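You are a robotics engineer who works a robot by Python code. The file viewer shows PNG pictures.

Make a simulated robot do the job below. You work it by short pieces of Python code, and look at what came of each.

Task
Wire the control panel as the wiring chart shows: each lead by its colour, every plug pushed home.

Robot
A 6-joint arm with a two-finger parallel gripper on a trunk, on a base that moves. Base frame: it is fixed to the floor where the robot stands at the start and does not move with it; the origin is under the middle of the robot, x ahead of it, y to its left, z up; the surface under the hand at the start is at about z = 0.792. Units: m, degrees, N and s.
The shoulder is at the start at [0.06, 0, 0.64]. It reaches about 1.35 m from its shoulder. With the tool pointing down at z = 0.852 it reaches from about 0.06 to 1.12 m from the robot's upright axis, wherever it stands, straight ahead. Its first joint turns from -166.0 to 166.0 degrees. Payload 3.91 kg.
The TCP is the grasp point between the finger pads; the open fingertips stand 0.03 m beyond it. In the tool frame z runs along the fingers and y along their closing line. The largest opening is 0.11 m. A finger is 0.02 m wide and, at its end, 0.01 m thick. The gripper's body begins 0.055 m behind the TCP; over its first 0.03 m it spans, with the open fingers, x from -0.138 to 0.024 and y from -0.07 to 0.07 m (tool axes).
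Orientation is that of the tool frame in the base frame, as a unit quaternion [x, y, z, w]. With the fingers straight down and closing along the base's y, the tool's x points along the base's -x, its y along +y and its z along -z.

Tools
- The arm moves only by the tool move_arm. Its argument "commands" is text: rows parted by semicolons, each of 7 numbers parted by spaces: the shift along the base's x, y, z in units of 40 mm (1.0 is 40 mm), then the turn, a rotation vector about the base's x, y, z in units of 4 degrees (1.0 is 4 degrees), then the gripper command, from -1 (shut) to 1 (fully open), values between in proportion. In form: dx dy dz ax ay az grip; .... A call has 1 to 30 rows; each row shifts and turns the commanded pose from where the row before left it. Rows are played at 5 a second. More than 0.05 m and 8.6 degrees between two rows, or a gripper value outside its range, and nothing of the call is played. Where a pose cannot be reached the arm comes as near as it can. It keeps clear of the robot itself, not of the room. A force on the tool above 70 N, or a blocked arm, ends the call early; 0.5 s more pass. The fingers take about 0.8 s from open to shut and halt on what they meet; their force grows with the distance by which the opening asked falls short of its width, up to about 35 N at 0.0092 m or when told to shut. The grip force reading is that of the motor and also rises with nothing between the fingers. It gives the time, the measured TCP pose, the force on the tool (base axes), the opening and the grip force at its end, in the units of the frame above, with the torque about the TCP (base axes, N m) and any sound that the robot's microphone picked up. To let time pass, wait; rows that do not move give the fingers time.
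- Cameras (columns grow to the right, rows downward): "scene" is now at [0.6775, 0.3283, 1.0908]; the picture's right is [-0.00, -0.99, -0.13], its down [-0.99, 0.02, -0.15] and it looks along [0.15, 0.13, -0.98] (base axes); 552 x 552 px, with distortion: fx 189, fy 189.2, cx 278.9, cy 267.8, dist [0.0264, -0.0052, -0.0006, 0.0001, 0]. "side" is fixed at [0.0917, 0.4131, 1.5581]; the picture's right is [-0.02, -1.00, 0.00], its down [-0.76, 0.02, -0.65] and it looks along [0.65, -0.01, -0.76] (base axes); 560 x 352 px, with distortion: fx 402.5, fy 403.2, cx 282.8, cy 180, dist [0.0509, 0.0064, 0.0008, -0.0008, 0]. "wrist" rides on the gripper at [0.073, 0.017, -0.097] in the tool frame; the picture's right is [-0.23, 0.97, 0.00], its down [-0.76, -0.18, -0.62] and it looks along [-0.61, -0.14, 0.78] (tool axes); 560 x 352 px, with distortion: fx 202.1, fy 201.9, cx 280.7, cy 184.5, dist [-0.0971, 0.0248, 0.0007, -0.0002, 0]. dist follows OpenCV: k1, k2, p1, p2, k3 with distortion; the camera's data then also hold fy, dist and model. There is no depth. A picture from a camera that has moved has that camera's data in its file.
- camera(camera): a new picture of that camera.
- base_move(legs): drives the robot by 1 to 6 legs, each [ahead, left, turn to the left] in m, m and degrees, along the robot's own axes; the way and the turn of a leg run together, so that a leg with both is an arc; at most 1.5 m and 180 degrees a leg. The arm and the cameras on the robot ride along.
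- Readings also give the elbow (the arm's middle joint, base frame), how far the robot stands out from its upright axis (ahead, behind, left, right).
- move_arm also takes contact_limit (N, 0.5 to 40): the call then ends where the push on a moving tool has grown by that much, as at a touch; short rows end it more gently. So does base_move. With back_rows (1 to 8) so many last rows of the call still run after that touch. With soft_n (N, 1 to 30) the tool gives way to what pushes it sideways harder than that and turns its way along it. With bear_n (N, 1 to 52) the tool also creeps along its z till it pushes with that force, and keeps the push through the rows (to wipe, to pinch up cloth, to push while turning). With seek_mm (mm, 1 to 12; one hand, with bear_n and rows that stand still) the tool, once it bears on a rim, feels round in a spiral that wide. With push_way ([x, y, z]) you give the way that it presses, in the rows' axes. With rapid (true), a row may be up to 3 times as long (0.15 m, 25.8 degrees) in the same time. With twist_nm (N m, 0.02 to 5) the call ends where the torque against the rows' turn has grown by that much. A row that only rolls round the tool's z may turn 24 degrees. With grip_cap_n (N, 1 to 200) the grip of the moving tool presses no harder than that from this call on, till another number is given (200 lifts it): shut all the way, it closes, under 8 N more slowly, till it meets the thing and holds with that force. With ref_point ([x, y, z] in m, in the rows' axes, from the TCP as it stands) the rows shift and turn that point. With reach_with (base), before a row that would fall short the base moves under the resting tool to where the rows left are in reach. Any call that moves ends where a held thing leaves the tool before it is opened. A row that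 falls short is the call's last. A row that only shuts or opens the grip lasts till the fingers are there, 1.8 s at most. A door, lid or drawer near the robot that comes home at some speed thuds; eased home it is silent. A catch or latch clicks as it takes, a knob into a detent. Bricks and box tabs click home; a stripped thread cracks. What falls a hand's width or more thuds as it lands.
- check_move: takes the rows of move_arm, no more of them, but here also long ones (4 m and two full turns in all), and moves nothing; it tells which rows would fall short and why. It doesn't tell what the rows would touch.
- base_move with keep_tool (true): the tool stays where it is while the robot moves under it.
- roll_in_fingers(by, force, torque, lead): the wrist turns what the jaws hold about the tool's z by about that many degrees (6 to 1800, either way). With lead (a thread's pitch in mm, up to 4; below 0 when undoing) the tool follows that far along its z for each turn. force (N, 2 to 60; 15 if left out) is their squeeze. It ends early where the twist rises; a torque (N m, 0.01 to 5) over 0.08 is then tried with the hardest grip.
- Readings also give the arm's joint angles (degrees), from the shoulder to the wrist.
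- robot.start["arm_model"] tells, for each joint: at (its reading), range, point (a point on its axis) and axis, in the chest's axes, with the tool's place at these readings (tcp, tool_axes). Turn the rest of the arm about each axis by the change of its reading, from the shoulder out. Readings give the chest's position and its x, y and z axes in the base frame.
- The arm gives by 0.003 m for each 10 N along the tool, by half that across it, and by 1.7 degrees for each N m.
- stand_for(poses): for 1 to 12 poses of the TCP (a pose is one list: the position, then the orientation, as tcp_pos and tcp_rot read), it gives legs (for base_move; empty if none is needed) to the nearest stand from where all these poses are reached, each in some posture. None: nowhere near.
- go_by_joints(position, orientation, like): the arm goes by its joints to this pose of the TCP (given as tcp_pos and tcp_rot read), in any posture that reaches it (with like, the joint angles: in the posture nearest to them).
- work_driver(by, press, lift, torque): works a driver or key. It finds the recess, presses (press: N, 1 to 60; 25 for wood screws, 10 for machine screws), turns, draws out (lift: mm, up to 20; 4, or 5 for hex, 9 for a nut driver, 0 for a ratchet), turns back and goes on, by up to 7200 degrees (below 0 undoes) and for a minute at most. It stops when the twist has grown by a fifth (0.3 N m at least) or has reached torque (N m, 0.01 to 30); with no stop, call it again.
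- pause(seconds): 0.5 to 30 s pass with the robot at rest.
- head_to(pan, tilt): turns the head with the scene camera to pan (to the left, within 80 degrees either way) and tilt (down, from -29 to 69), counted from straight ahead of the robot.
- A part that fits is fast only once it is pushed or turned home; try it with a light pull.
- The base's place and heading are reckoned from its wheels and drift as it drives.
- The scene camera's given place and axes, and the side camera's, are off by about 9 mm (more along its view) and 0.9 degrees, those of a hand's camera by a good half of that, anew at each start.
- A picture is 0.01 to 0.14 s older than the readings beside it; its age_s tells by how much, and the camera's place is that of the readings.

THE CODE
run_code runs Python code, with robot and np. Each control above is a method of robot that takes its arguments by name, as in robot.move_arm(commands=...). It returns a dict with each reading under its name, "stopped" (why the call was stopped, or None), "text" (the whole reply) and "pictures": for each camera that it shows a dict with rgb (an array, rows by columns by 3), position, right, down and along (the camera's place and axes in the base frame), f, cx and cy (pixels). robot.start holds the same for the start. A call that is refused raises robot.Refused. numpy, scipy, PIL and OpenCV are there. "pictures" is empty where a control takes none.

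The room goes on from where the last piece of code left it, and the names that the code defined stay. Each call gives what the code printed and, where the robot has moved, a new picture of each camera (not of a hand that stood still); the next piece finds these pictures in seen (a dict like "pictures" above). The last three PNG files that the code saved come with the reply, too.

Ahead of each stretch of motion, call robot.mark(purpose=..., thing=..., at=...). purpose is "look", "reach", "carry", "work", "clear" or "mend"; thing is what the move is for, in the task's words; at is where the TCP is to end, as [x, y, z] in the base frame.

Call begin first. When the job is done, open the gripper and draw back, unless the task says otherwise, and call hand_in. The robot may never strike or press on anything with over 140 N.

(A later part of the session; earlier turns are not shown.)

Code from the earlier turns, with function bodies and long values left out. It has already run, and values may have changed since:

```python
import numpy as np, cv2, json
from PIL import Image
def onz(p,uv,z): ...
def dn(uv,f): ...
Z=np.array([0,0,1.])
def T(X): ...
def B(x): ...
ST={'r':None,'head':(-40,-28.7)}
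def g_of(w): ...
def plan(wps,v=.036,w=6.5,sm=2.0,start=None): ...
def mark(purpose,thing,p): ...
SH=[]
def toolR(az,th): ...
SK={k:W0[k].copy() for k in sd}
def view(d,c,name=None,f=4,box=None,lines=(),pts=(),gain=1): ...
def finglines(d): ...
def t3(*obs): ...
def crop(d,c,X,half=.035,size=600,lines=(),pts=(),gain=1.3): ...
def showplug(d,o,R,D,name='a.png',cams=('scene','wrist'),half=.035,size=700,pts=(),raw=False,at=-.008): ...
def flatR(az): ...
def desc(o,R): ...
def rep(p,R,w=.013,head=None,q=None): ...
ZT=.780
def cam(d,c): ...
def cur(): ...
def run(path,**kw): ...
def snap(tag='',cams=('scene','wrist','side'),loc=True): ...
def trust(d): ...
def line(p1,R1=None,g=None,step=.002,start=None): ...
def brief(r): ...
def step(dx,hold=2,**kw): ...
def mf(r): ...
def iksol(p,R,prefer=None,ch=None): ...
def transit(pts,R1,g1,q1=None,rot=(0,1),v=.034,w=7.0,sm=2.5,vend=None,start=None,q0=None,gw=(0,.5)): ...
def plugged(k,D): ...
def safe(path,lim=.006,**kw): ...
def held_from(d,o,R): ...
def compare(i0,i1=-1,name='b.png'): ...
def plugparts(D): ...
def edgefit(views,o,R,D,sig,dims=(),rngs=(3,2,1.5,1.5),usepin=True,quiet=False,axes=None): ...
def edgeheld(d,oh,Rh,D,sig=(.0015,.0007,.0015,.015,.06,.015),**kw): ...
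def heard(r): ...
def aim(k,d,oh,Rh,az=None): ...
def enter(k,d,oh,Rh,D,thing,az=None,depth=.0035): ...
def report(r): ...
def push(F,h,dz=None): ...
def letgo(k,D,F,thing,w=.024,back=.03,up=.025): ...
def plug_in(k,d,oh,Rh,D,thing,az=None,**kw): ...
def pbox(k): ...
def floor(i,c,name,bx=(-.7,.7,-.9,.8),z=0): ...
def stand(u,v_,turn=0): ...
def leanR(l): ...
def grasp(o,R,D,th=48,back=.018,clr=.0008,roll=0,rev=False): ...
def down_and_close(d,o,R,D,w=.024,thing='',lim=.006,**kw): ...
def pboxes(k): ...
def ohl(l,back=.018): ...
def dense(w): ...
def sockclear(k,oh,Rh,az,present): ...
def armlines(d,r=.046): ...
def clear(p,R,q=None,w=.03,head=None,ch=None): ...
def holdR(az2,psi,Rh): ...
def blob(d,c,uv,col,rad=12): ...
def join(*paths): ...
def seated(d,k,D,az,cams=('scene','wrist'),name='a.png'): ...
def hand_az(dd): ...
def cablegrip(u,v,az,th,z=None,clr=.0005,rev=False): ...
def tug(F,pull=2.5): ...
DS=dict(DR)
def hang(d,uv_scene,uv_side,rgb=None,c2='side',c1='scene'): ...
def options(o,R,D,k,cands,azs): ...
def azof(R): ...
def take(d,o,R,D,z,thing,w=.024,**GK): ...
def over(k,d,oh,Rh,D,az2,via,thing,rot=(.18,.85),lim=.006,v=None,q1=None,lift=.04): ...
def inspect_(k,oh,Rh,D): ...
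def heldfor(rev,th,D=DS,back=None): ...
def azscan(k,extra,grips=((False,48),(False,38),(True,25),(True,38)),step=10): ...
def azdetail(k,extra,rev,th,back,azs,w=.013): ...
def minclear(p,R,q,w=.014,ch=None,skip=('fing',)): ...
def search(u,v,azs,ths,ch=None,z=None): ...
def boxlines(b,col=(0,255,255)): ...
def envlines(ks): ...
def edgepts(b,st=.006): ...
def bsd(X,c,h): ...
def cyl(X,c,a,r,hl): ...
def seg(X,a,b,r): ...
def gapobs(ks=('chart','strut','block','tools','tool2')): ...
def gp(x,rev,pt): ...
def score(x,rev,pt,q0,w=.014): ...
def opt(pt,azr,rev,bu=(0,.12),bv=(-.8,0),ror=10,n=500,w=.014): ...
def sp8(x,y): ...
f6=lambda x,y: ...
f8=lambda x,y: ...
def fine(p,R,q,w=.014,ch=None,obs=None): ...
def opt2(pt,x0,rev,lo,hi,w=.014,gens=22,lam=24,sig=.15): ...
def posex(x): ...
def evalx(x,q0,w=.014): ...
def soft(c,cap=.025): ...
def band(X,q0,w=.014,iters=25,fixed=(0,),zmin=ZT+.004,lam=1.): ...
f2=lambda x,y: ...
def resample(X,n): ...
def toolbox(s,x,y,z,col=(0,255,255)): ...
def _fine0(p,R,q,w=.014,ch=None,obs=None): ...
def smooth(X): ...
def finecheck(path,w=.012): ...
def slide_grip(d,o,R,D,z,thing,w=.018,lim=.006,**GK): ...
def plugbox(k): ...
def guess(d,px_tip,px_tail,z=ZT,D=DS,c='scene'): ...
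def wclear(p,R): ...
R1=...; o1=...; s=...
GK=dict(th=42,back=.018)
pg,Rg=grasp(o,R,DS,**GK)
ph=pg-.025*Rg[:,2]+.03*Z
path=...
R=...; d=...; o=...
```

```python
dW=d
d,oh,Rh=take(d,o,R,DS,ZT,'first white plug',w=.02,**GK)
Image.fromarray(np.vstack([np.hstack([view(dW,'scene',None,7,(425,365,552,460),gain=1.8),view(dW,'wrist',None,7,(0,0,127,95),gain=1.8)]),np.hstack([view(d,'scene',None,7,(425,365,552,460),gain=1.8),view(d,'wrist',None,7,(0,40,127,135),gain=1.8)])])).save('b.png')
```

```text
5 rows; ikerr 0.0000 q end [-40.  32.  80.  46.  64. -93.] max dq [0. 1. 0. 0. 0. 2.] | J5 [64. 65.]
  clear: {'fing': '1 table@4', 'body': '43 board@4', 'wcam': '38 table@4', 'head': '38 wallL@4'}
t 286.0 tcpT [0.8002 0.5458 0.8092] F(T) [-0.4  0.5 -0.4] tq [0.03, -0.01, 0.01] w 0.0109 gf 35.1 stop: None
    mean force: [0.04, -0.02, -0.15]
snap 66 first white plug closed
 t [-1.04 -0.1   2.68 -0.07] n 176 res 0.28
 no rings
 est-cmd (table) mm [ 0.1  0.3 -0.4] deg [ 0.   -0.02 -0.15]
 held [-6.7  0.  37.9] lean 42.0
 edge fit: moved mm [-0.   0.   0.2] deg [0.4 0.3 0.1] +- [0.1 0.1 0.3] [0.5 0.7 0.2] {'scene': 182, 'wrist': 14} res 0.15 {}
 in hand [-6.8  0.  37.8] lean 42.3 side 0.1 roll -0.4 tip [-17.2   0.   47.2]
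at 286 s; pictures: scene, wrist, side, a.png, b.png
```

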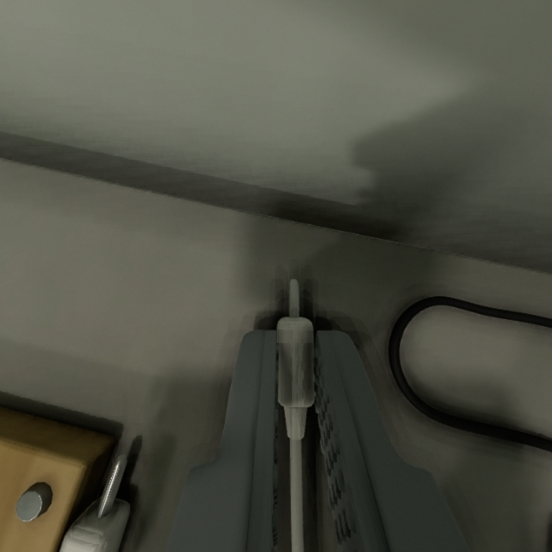

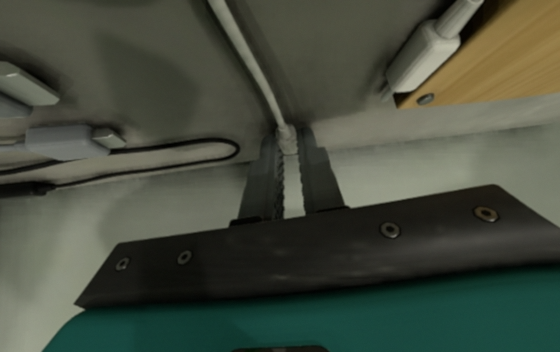

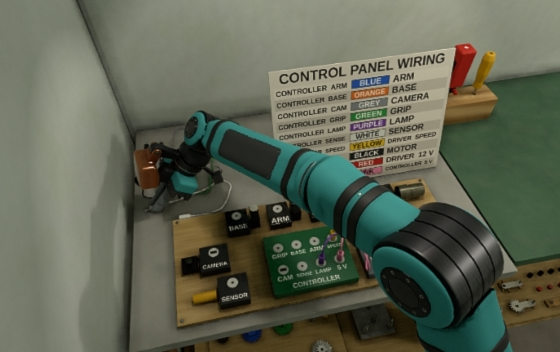

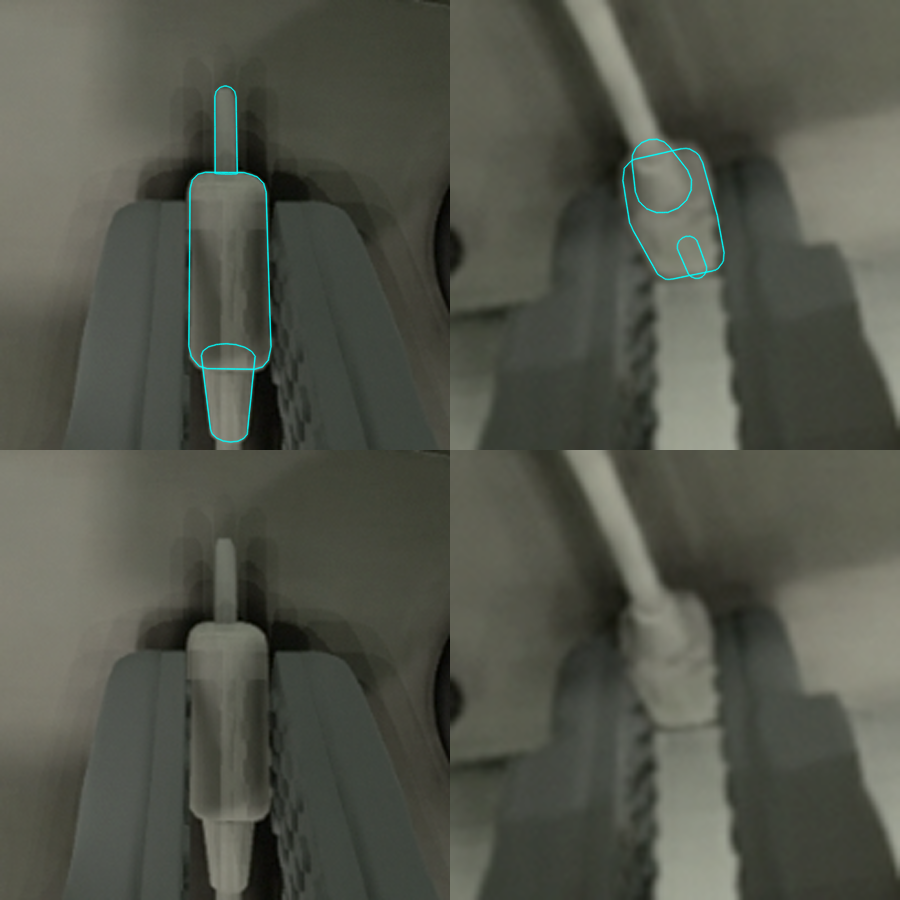

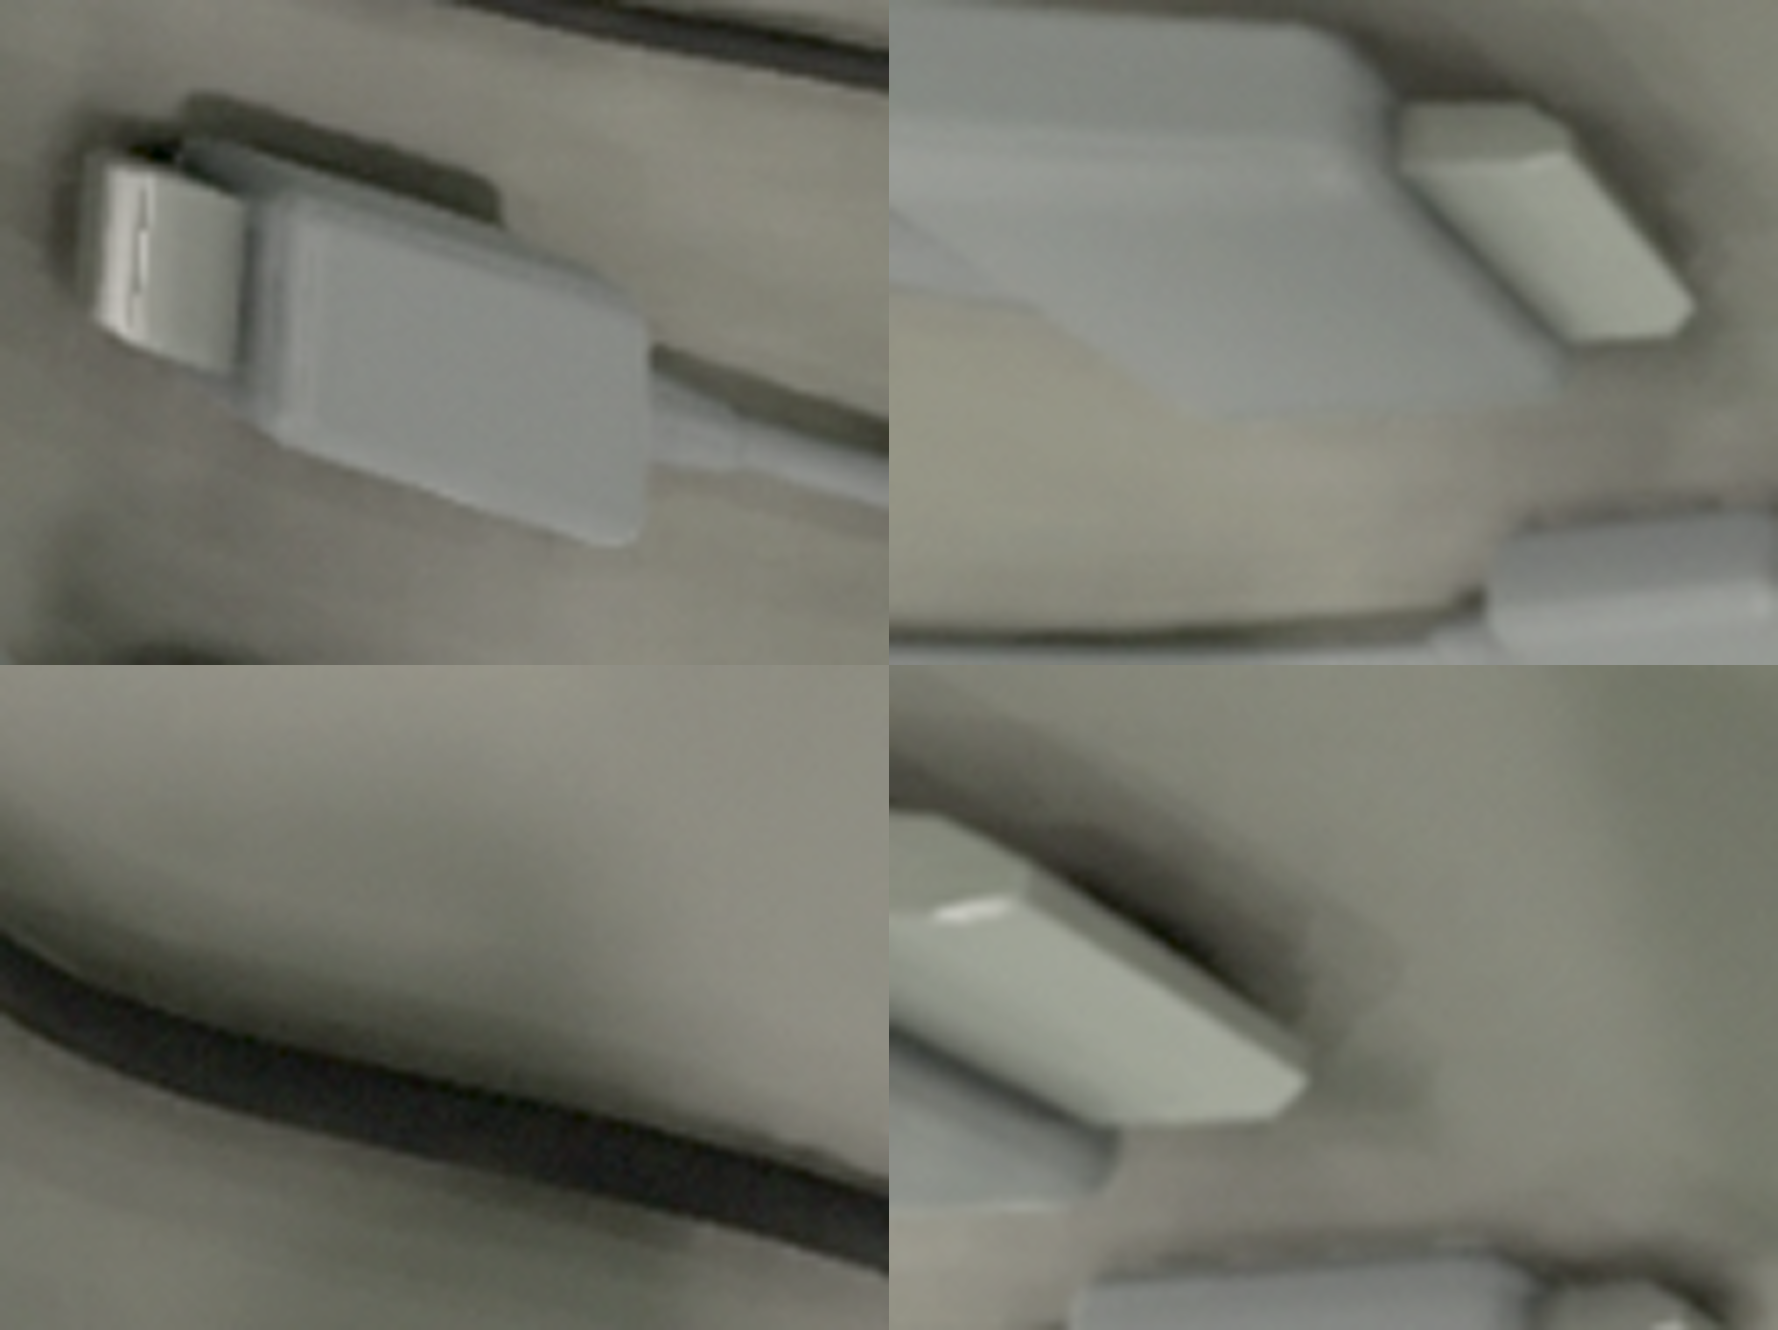

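```python
trust(d);p0,R0=cur()
wps=[(p0+B([.003,-.012,.04]),R0,-1,.018),(B([.82,.475,.96]),toolR(110,30),-1,.028),(B([.82,.46,1.10]),toolR(122,15),-1,.022),(B([.805,.46,1.18]),toolR(132,5),-1,.018)]
path=plan(wps,sm=2.5)
if safe(path,.012):
    mark('carry','white lead',path[-1][0]);r=run(path+[path[-1]]*2);d=snap('white lifted')
    view(d,'side','a.png',f=4,box=(110,20,290,260))
```

```text
21 rows; ikerr 0.0450 q end [-43.  49.   2.   6. 115. -97.] max dq [ 1.  8. 17.  3.  4.  2.] | J5 [ 64. 115.]
  clear: {'fing': '4 table@0', 'body': '46 board@0', 'wcam': '41 table@0', 'head': '39 wallL@0'}
NOT SAFE 0.04504250499666023 []
at 286 s; pictures: none, as the robot has not moved
```

```python
wps=[(p0+B([.003,-.012,.04]),R0,-1,.018),(B([.82,.50,.96]),toolR(100,40),-1,.028),(B([.815,.495,1.10]),toolR(100,38),-1,.022),(B([.795,.49,1.17]),toolR(100,36),-1,.018)]
path=plan(wps,sm=2.5)
if safe(path,.012):
    mark('carry','white lead',path[-1][0]);r=run(path+[path[-1]]*2);d=snap('white lifted')
    view(d,'side','a.png',f=4,box=(110,20,290,260))
```

```text
20 rows; ikerr 0.0000 q end [-38.  30.  43.  34.  94. -66.] max dq [0. 1. 3. 1. 2. 2.] | J5 [64. 94.]
  clear: {'fing': '4 table@0', 'body': '46 board@0', 'wcam': '41 table@0', 'head': '39 wallL@0'}
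t 290.8 tcpT [0.7946 0.4907 1.1704] F(T) [-0.6  0.1 -0.6] tq [0.0, -0.04, -0.04] w 0.0109 gf 35.5 stop: None
    mean force: [0.32, 0.02, 0.23]
snap 67 white lifted
 t [-1.46 -0.12  2.4   0.01] n 198 res 0.36
 rings 9 + 0 bad 0 shift [ 0.4 -0.3  0.1 -0.8 -0.3 -0. ] res 0.4
 est-cmd (table) mm [ 0.4 -0.3  0.7] deg [-0.08 -0.06 -0.06]
at 291 s; pictures: scene, wrist, side, a.png
```

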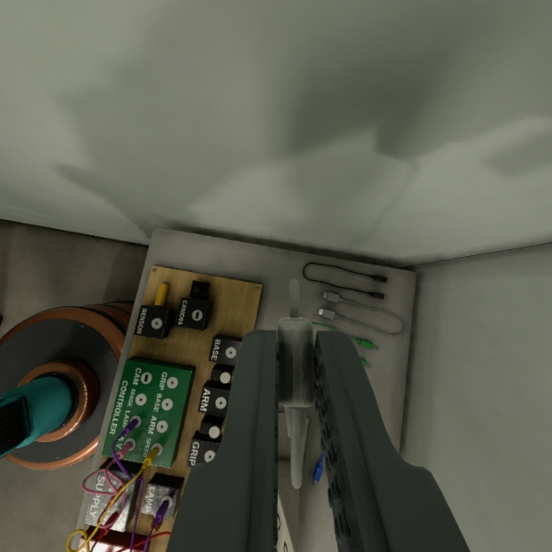

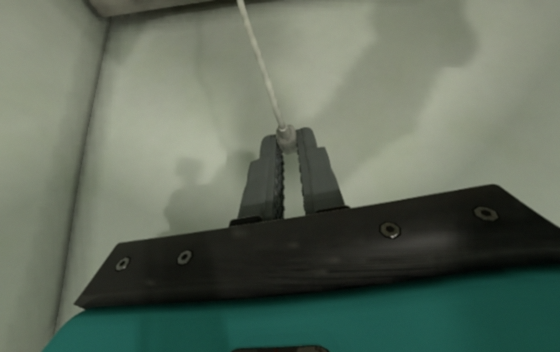

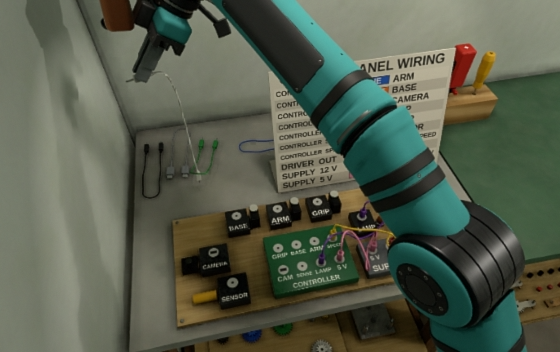

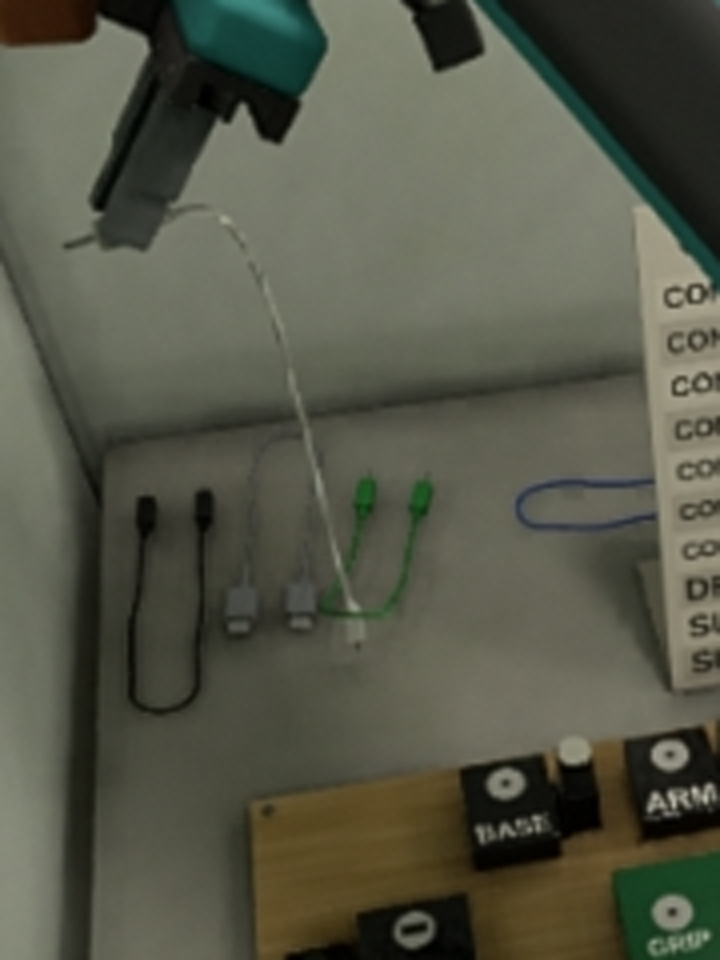

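```python
d=snap('white lifted b');view(d,'side','a.png',f=10,box=(160,125,240,205),gain=1.4)
```

```text
snap 68 white lifted b
 t [-1.43 -0.12  2.42  0.  ] n 198 res 0.37
 rings 9 + 0 bad 0 shift [ 0.4 -0.3  0.1 -0.9 -0.4 -0.1] res 0.4
 est-cmd (table) mm [ 0.4 -0.3  0.7] deg [-0.08 -0.06 -0.06]
at 291 s; pictures: a.png
```

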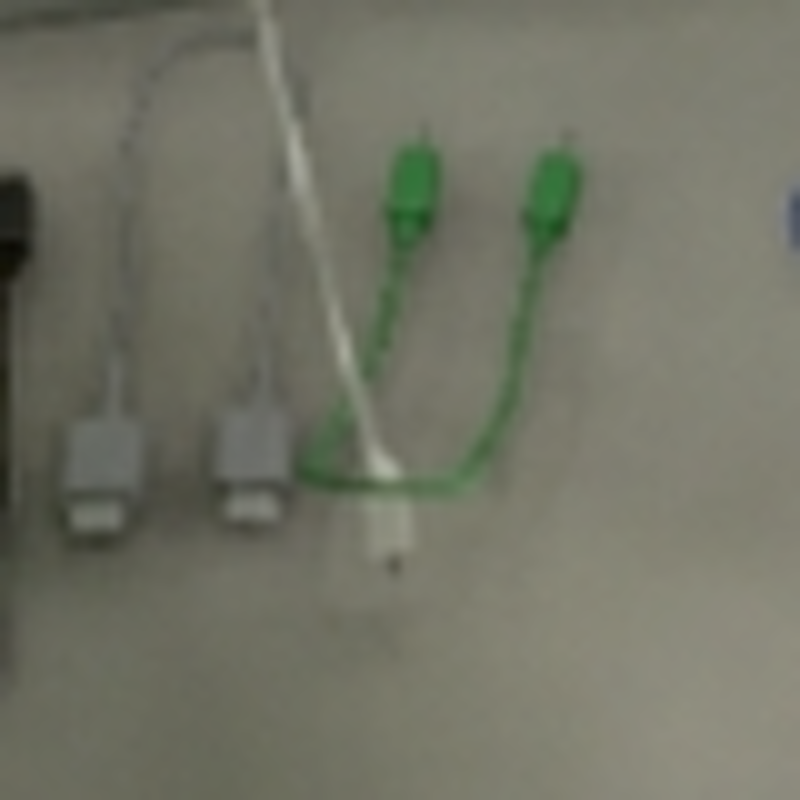

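```python
trust(d);p0,R0=cur()
path=plan([(B([.865,.485,1.17]),toolR(78,40),-1,.018)],sm=1.5)
if safe(path,.012):
    mark('mend','white lead',path[-1][0]);r=run(path+[path[-1]]*3);d=snap('white back')
    view(d,'side','a.png',f=8,box=(150,110,250,215),gain=1.4)
```

```text
6 rows; ikerr 0.0000 q end [-37.  32.  41.  31.  82. -50.] max dq [0. 0. 0. 1. 3. 4.] | J5 [82. 94.]
  clear: {}
t 292.7 tcpT [0.8662 0.4855 1.1712] F(T) [-0.2 -0.2  0.2] tq [0.02, -0.02, 0.02] w 0.0109 gf 35.0 stop: None
    mean force: [0.03, -0.04, 0.08]
snap 69 white back
 t [-1.35  0.52  2.39 -0.01] n 198 res 0.30
 rings 8 + 0 bad 0 shift [-0.1 -0.1 -0.2 -0.1  0.3 -0.1] res 0.4
 est-cmd (table) mm [ 0.1  0.1 -0.1] deg [ 0.06 -0.36  0.44]
at 293 s; pictures: scene, wrist, side, a.png
```

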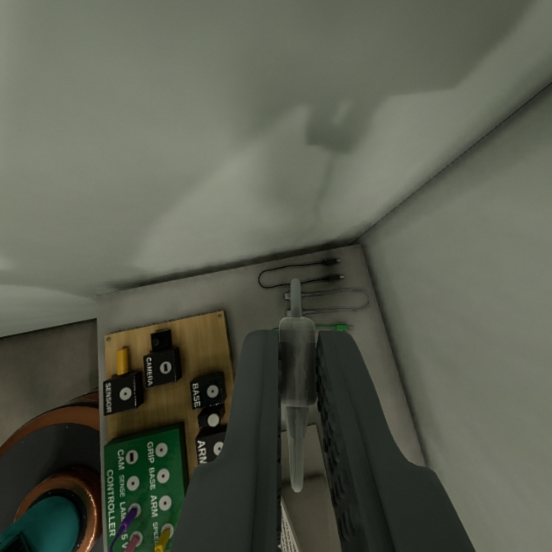

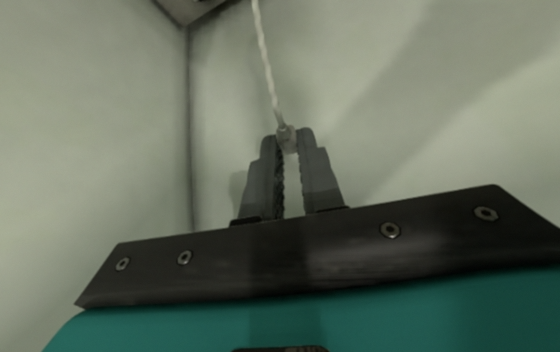

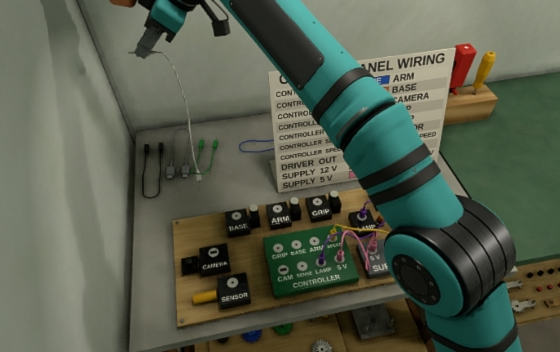

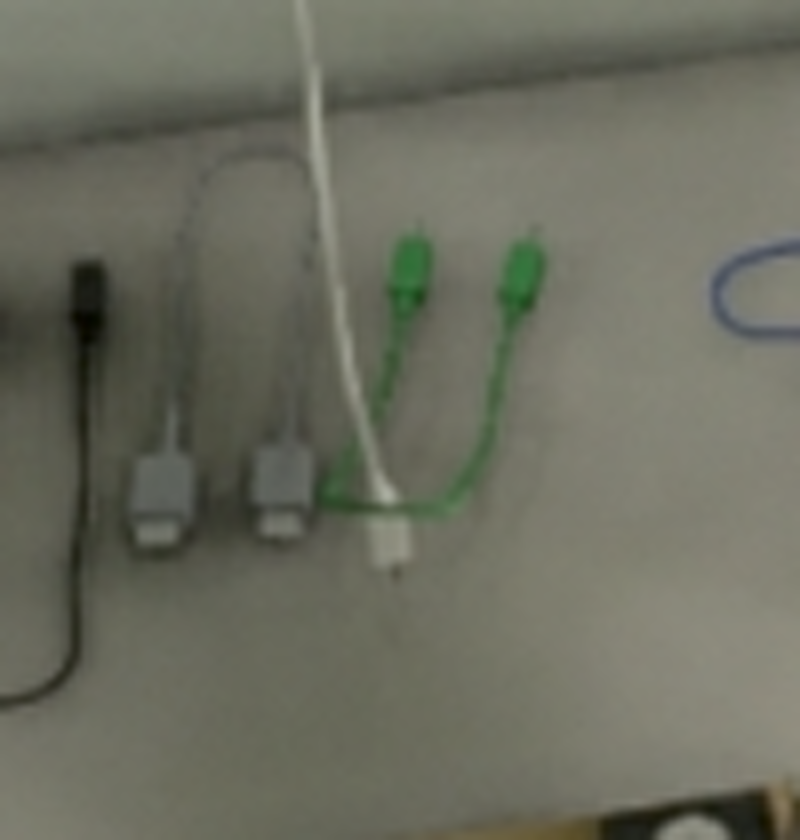

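```python
sd=cam(d,'side');f_=lambda x,y:np.array([150,110])+dn((x,y),8)
for nm,px in (('tip',(396,573)),('front',(393,565)),('loop',(388,508))):
    print(nm,[np.round(T(np.ravel(onz(sd,f_(*px),z)))[:2],3).tolist()+[z] for z in (.78,.795,.81,.825,.84,.86)])
for px in ((410,245),(525,248)):print(T(np.ravel(onz(sd,f_(*px),.786))))
Image.fromarray(np.hstack([view(d,'scene',None,8,(240,250,380,370),gain=1.5),view(SH[68],'scene',None,8,(270,270,410,390),gain=1.5)])).save('a.png')
```

```text
tip [[0.86, 0.456, 0.78], [0.846, 0.455, 0.795], [0.833, 0.454, 0.81], [0.82, 0.453, 0.825], [0.807, 0.451, 0.84], [0.789, 0.45, 0.86]]
front [[0.863, 0.457, 0.78], [0.85, 0.456, 0.795], [0.837, 0.455, 0.81], [0.823, 0.453, 0.825], [0.81, 0.452, 0.84], [0.792, 0.45, 0.86]]
loop [[0.888, 0.457, 0.78], [0.874, 0.455, 0.795], [0.86, 0.454, 0.81], [0.846, 0.453, 0.825], [0.832, 0.452, 0.84], [0.814, 0.45, 0.86]]
[1.0023 0.4395 0.786 ]
[0.9928 0.4011 0.786 ]
at 293 s; pictures: none, as the robot has not moved
```

```python
trust(d);p0,R0=cur()
path=plan([(B([.84,.495,1.14]),toolR(84,38),-1,.016),(B([.77,.505,1.105]),toolR(95,34),-1,.02),(B([.70,.51,1.075]),toolR(105,30),-1,.02)],sm=1.5)
if safe(path,.012):
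    mark('mend','white lead',path[-1][0]);r=run(path+[path[-1]]*2);d=snap('white laid')
    view(d,'side','a.png',f=7,box=(130,120,250,240),gain=1.4)
```

```text
12 rows; ikerr 0.0000 q end [-44.  20.  68.  29.  84. -74.] max dq [1. 1. 3. 1. 0. 2.] | J5 [82. 84.]
  clear: {}
t 295.5 tcpT [0.7004 0.5099 1.0752] F(T) [ 0.6 -1.4 -0.7] tq [0.03, -0.01, 0.02] w 0.0109 gf 35.6 stop: None
    mean force: [0.02, -0.15, -0.18]
snap 70 white laid
 t [-1.5  -0.02  2.33  0.11] n 198 res 0.15
 rings 7 + 0 bad 0 shift [ 0.2  0.3 -0.1  0.4 -0.4 -0.6] res 0.2
 est-cmd (table) mm [ 0.5 -0.5 -0.1] deg [-0.41 -0.02 -0.16]
at 296 s; pictures: scene, wrist, side, a.png
```

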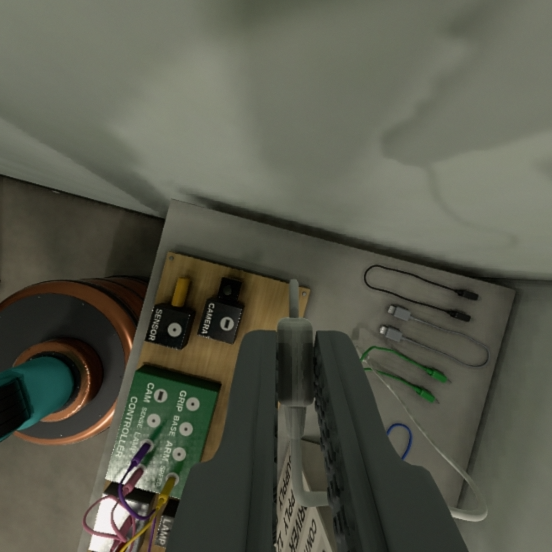

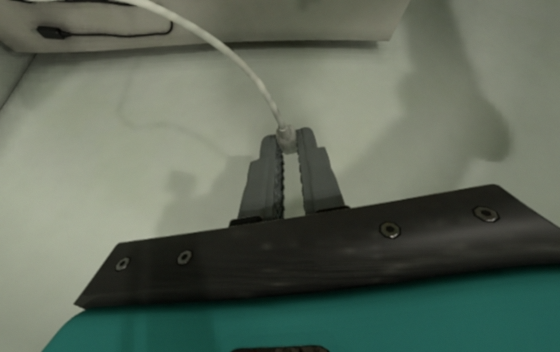

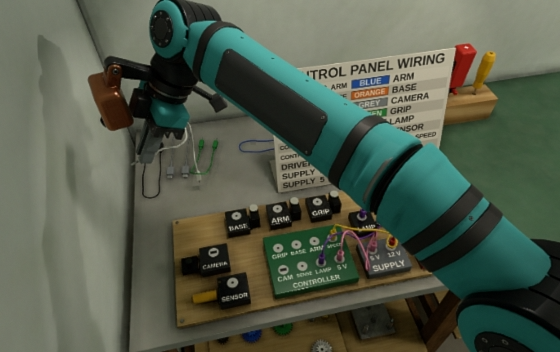

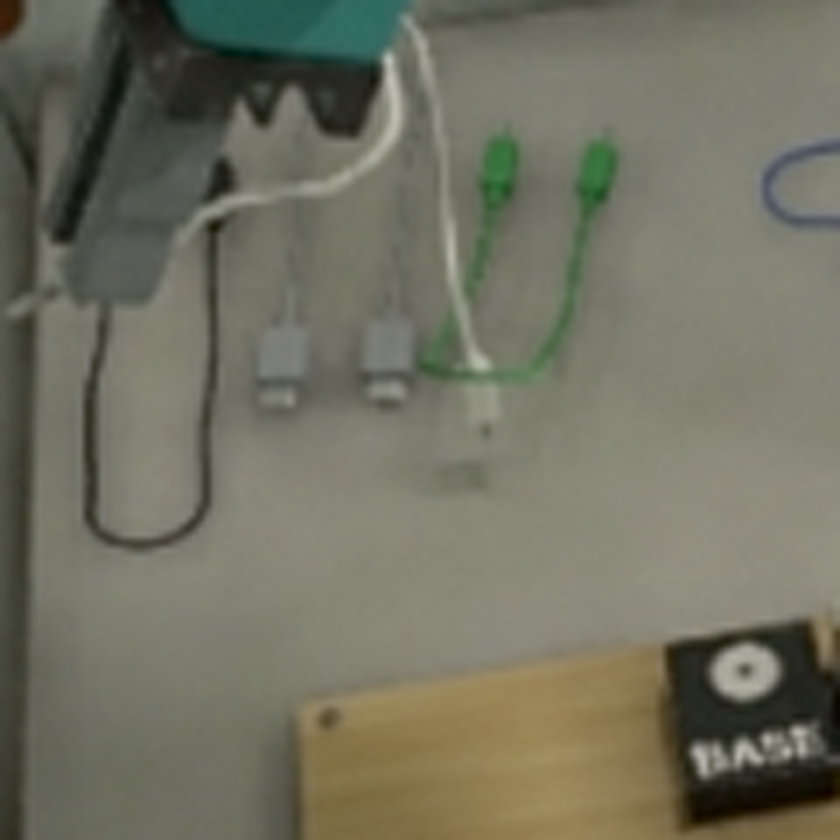

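```python
Image.fromarray(np.hstack([view(d,'scene',None,9,(340,320,450,420),gain=1.6),view(d,'side',None,18,(175,150,220,200),gain=1.5)])).save('a.png')
```

```text
at 296 s; pictures: a.png
```

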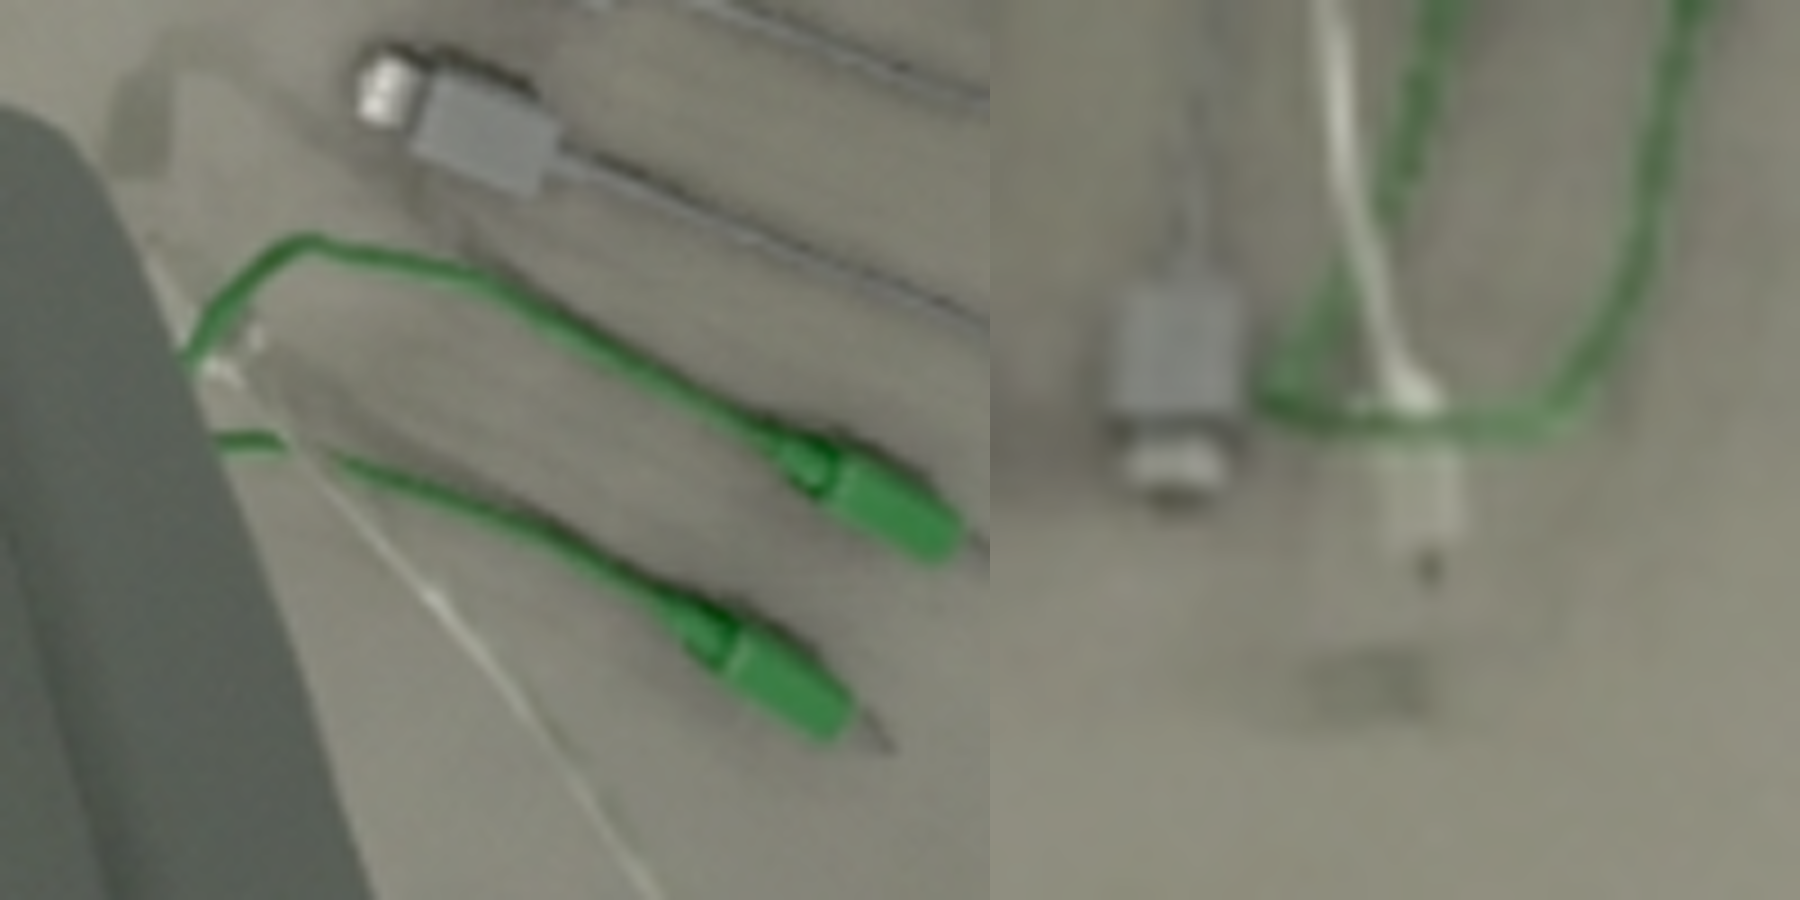

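```python
sc=cam(d,'scene');sd=cam(d,'side');fa=lambda x,y:np.array([340,320])+dn((x,y),9);fb=lambda x,y:np.array([175,150])+dn((x-990,y),18)
print('cone',t3((sc,fa(222,372)),(sd,fb(1412,388))))
print('loop corner',t3((sc,fa(305,240)),(sd,fb(1268,398))))
print('shadow',t3((sc,fa(140,125)),(sd,fb(1370,685))))
for px in ((305,240),(480,280)):print([np.round(T(np.ravel(onz(sc,fa(*px),z))),3) for z in (.782,.8,.82,.84)])
```

```text
cone (array([0.8347, 0.4513, 0.8441]), [array([0.2, 0.2]), array([-0.1,  0.1])])
loop corner (array([0.8491, 0.4712, 0.8312]), [array([0.1, 0.1]), array([-0. ,  0.1])])
shadow (array([0.8471, 0.4675, 0.7717]), [array([0.2, 0.3]), array([-0.1,  0.2])])
[array([0.878, 0.458, 0.782]), array([0.867, 0.463, 0.8  ]), array([0.856, 0.468, 0.82 ]), array([0.844, 0.474, 0.84 ])]
[array([0.912, 0.459, 0.782]), array([0.899, 0.464, 0.8  ]), array([0.885, 0.47 , 0.82 ]), array([0.872, 0.475, 0.84 ])]
at 296 s; pictures: none, as the robot has not moved
```

```python
trust(d);p0,R0=cur()
pathA=plan([(B([.80,.50,1.13]),toolR(80,38),-1,.03),(B([.92,.485,1.155]),toolR(45,47),-1,.03)],sm=1.5)
pathB=plan([(B([.975,.48,1.18]),toolR(30,50),-1,.012)],sm=1,start=pathA[-1][:2])
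if safe(pathA+pathB,.012):
    mark('mend','white lead',pathB[-1][0]);r=run(pathA);r=run(pathB+[pathB[-1]]*3,contact_limit=4);d=snap('white pulled')
    view(d,'side','a.png',f=7,box=(130,100,250,220),gain=1.4)
```

```text
19 rows; ikerr 0.0000 q end [-39.  34.  38.   2.  58.  -2.] max dq [1. 1. 2. 3. 3. 6.] | J5 [56. 83.]
  clear: {}
t 298.3 tcpT [0.9203 0.4854 1.1556] F(T) [ 0.5  0.4 -0.3] tq [0.0, -0.04, -0.07] w 0.0109 gf 34.6 stop: None
t 301.9 tcpT [0.9744 0.4801 1.1814] F(T) [-0.4 -0.4 -0.1] tq [0.02, 0.01, 0.03] w 0.0109 gf 35.3 stop: None
    mean force: [0.32, 0.01, -0.38]
snap 71 white pulled
 t [-0.42  1.45  1.88 -0.07] n 197 res 0.36
 no rings
 est-cmd (table) mm [-0.7 -0.1  0.4] deg [0.16 0.07 0.08]
at 302 s; pictures: scene, wrist, side, a.png
```

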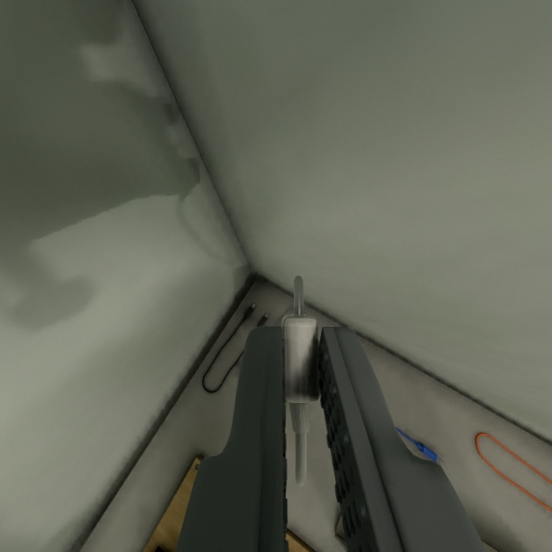

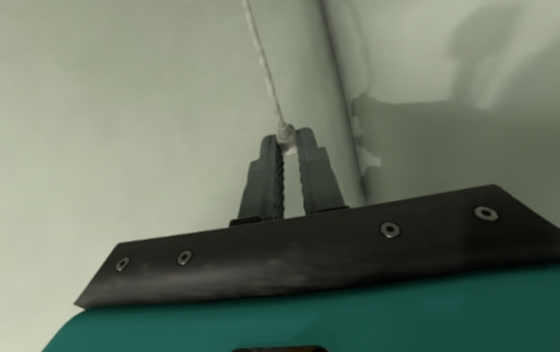

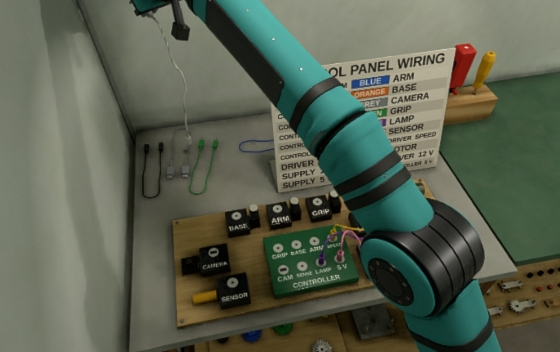

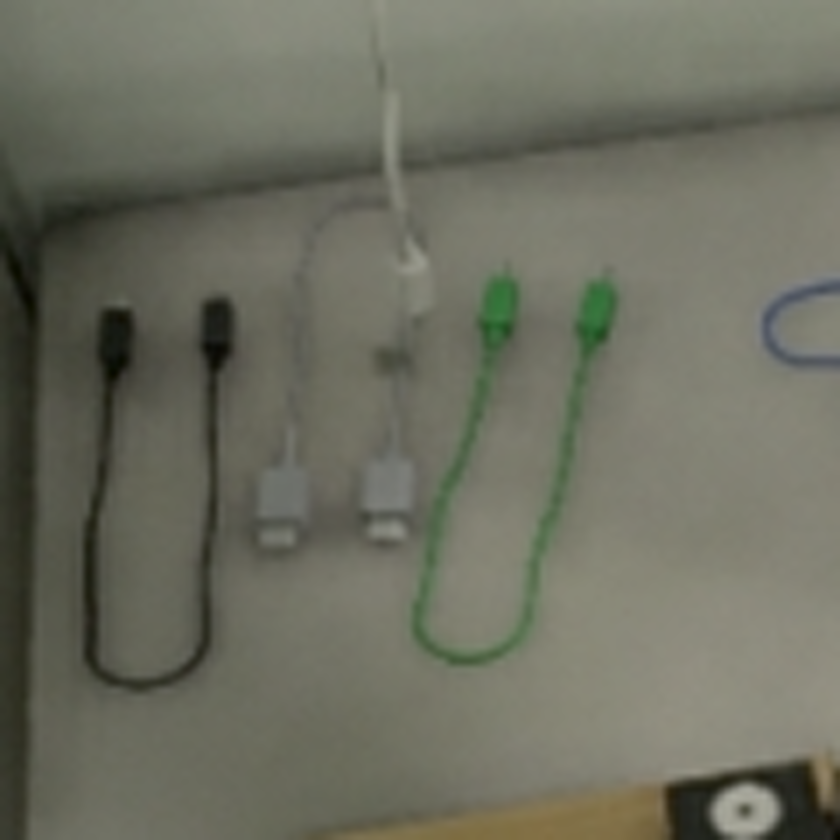

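```python
oh,Rh=edgeheld(d,oh,Rh,DS);trust(d);p0,R0=cur()
Rd=holdR(172,35,Rh);pe=B([.68,.495,1.185]);so=iksol(pe,Rd);print([np.round(q) for q in so])
path=transit([B([.86,.47,1.20]),B([.74,.48,1.195]),pe],Rd,-1,rot=(0,.9),v=[.025,.025,.012],w=8,sm=3)
if safe(path,.012):
    mark('carry','white lead',pe);r=run(path+[path[-1]]*2);d=snap('white hang')
    view(d,'side','a.png',f=4,box=(110,60,290,300))
```

```text
edge fit: moved mm [-0.1  0.  -0. ] deg [ 0.6 -1.8  0.4] +- [0.1 0.1 0.2] [0.8 0.8 0.2] {'scene': 124, 'wrist': 16} res 0.17 {}
 in hand [-6.7  0.  37.9] lean 40.2 side 0.4 roll -0.6 tip [-17.4   0.1  46.9]
[array([ -53.,   21.,   52.,  -11.,   97., -132.])]
24 rows; ikerr 0.0000 q end [ -53.   21.   52.  -11.   97. -132.] max dq [1. 1. 1. 1. 2. 7.] | J5 [58. 97.]
  clear: {'head': '48 wallL@14'}
t 309.0 tcpT [0.6793 0.4948 1.188 ] F(T) [ 0.  -0.4  0.1] tq [-0.03, 0.03, 0.03] w 0.0109 gf 35.4 stop: None
    mean force: [-0.09, 0.31, 0.16]
snap 72 white hang
 t [-0.69 -1.54  1.45 -0.1 ] n 198 res 0.12
 rings 10 + 9 bad 0 shift [ 0.1  0.1 -0.   0.3 -0.5 -0.2] res 0.8
 est-cmd (table) mm [-0.3  0.3  1.7] deg [ 0.15  0.29 -0.05]
at 309 s; pictures: scene, wrist, side, a.png
```

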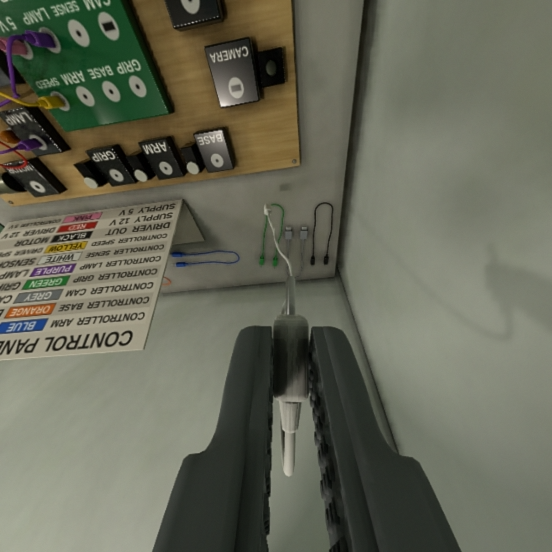

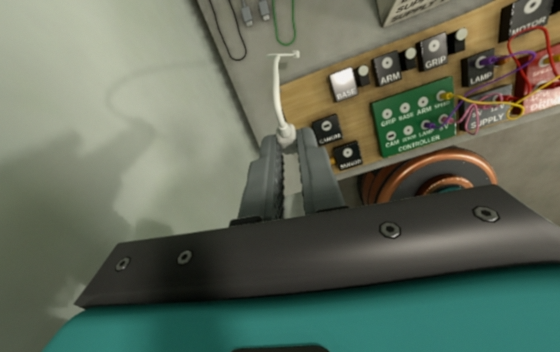

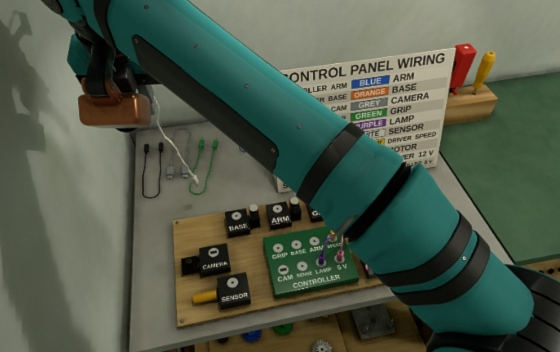

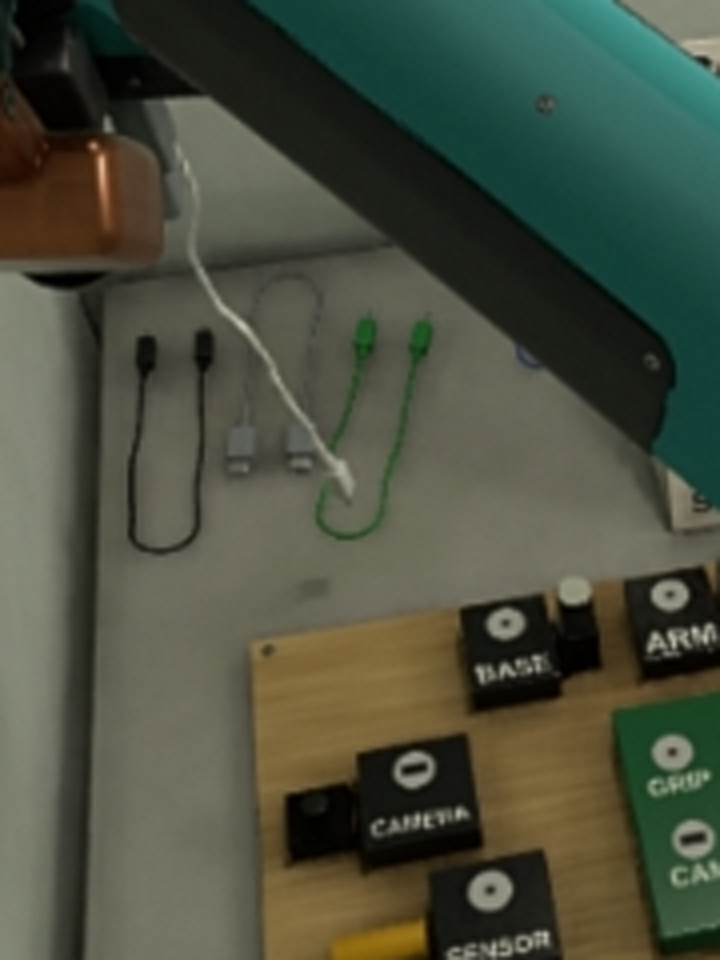

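```python
print(t3((cam(d,'scene'),(266,210)),(cam(d,'side'),(195.5,179))))
d=snap('white hang b')
Image.fromarray(np.hstack([view(d,'scene',None,5,(220,110,340,280),gain=1.2),view(d,'side',None,5,(130,120,250,290),gain=1.2)])).save('a.png')
```

```text
(array([0.7834, 0.4563, 0.8745]), [array([-0.3,  0.3]), array([-0.2,  0.2])])
snap 73 white hang b
 t [-0.66 -1.39  1.48  0.04] n 198 res 0.13
 rings 10 + 9 bad 0 shift [ 0.1  0.2 -0.2  0.4 -0.6 -0.1] res 0.9
 est-cmd (table) mm [-0.2  0.4  1.5] deg [ 0.16  0.28 -0.06]
at 312 s; pictures: a.png
```

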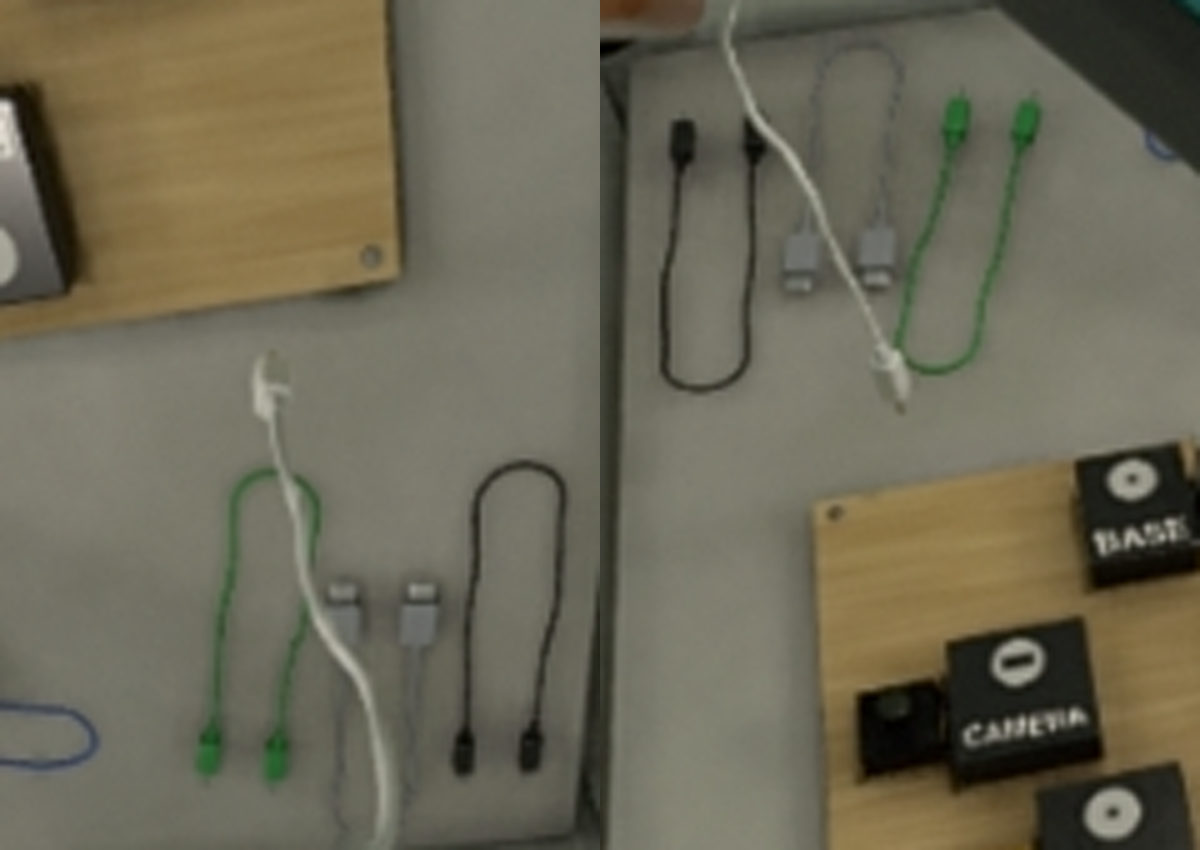

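```python
print(t3((cam(d,'scene'),(273.6,186.5)),(cam(d,'side'),(187.8,194.3))))
d=snap('white hang c')
Image.fromarray(np.hstack([view(d,'scene',None,10,(245,150,305,210),gain=1.2),view(d,'side',None,10,(160,170,220,230),gain=1.2)])).save('a.png')
```

```text
(array([0.746 , 0.4758, 0.8712]), [array([-0.2,  0.1]), array([-0.1,  0.1])])
snap 74 white hang c
 t [-0.69 -1.54  1.44 -0.1 ] n 198 res 0.11
 rings 10 + 9 bad 0 shift [ 0.2  0.1 -0.1  0.4 -0.5 -0.1] res 0.9
 est-cmd (table) mm [-0.2  0.4  1.6] deg [ 0.16  0.29 -0.06]
at 312 s; pictures: a.png
```

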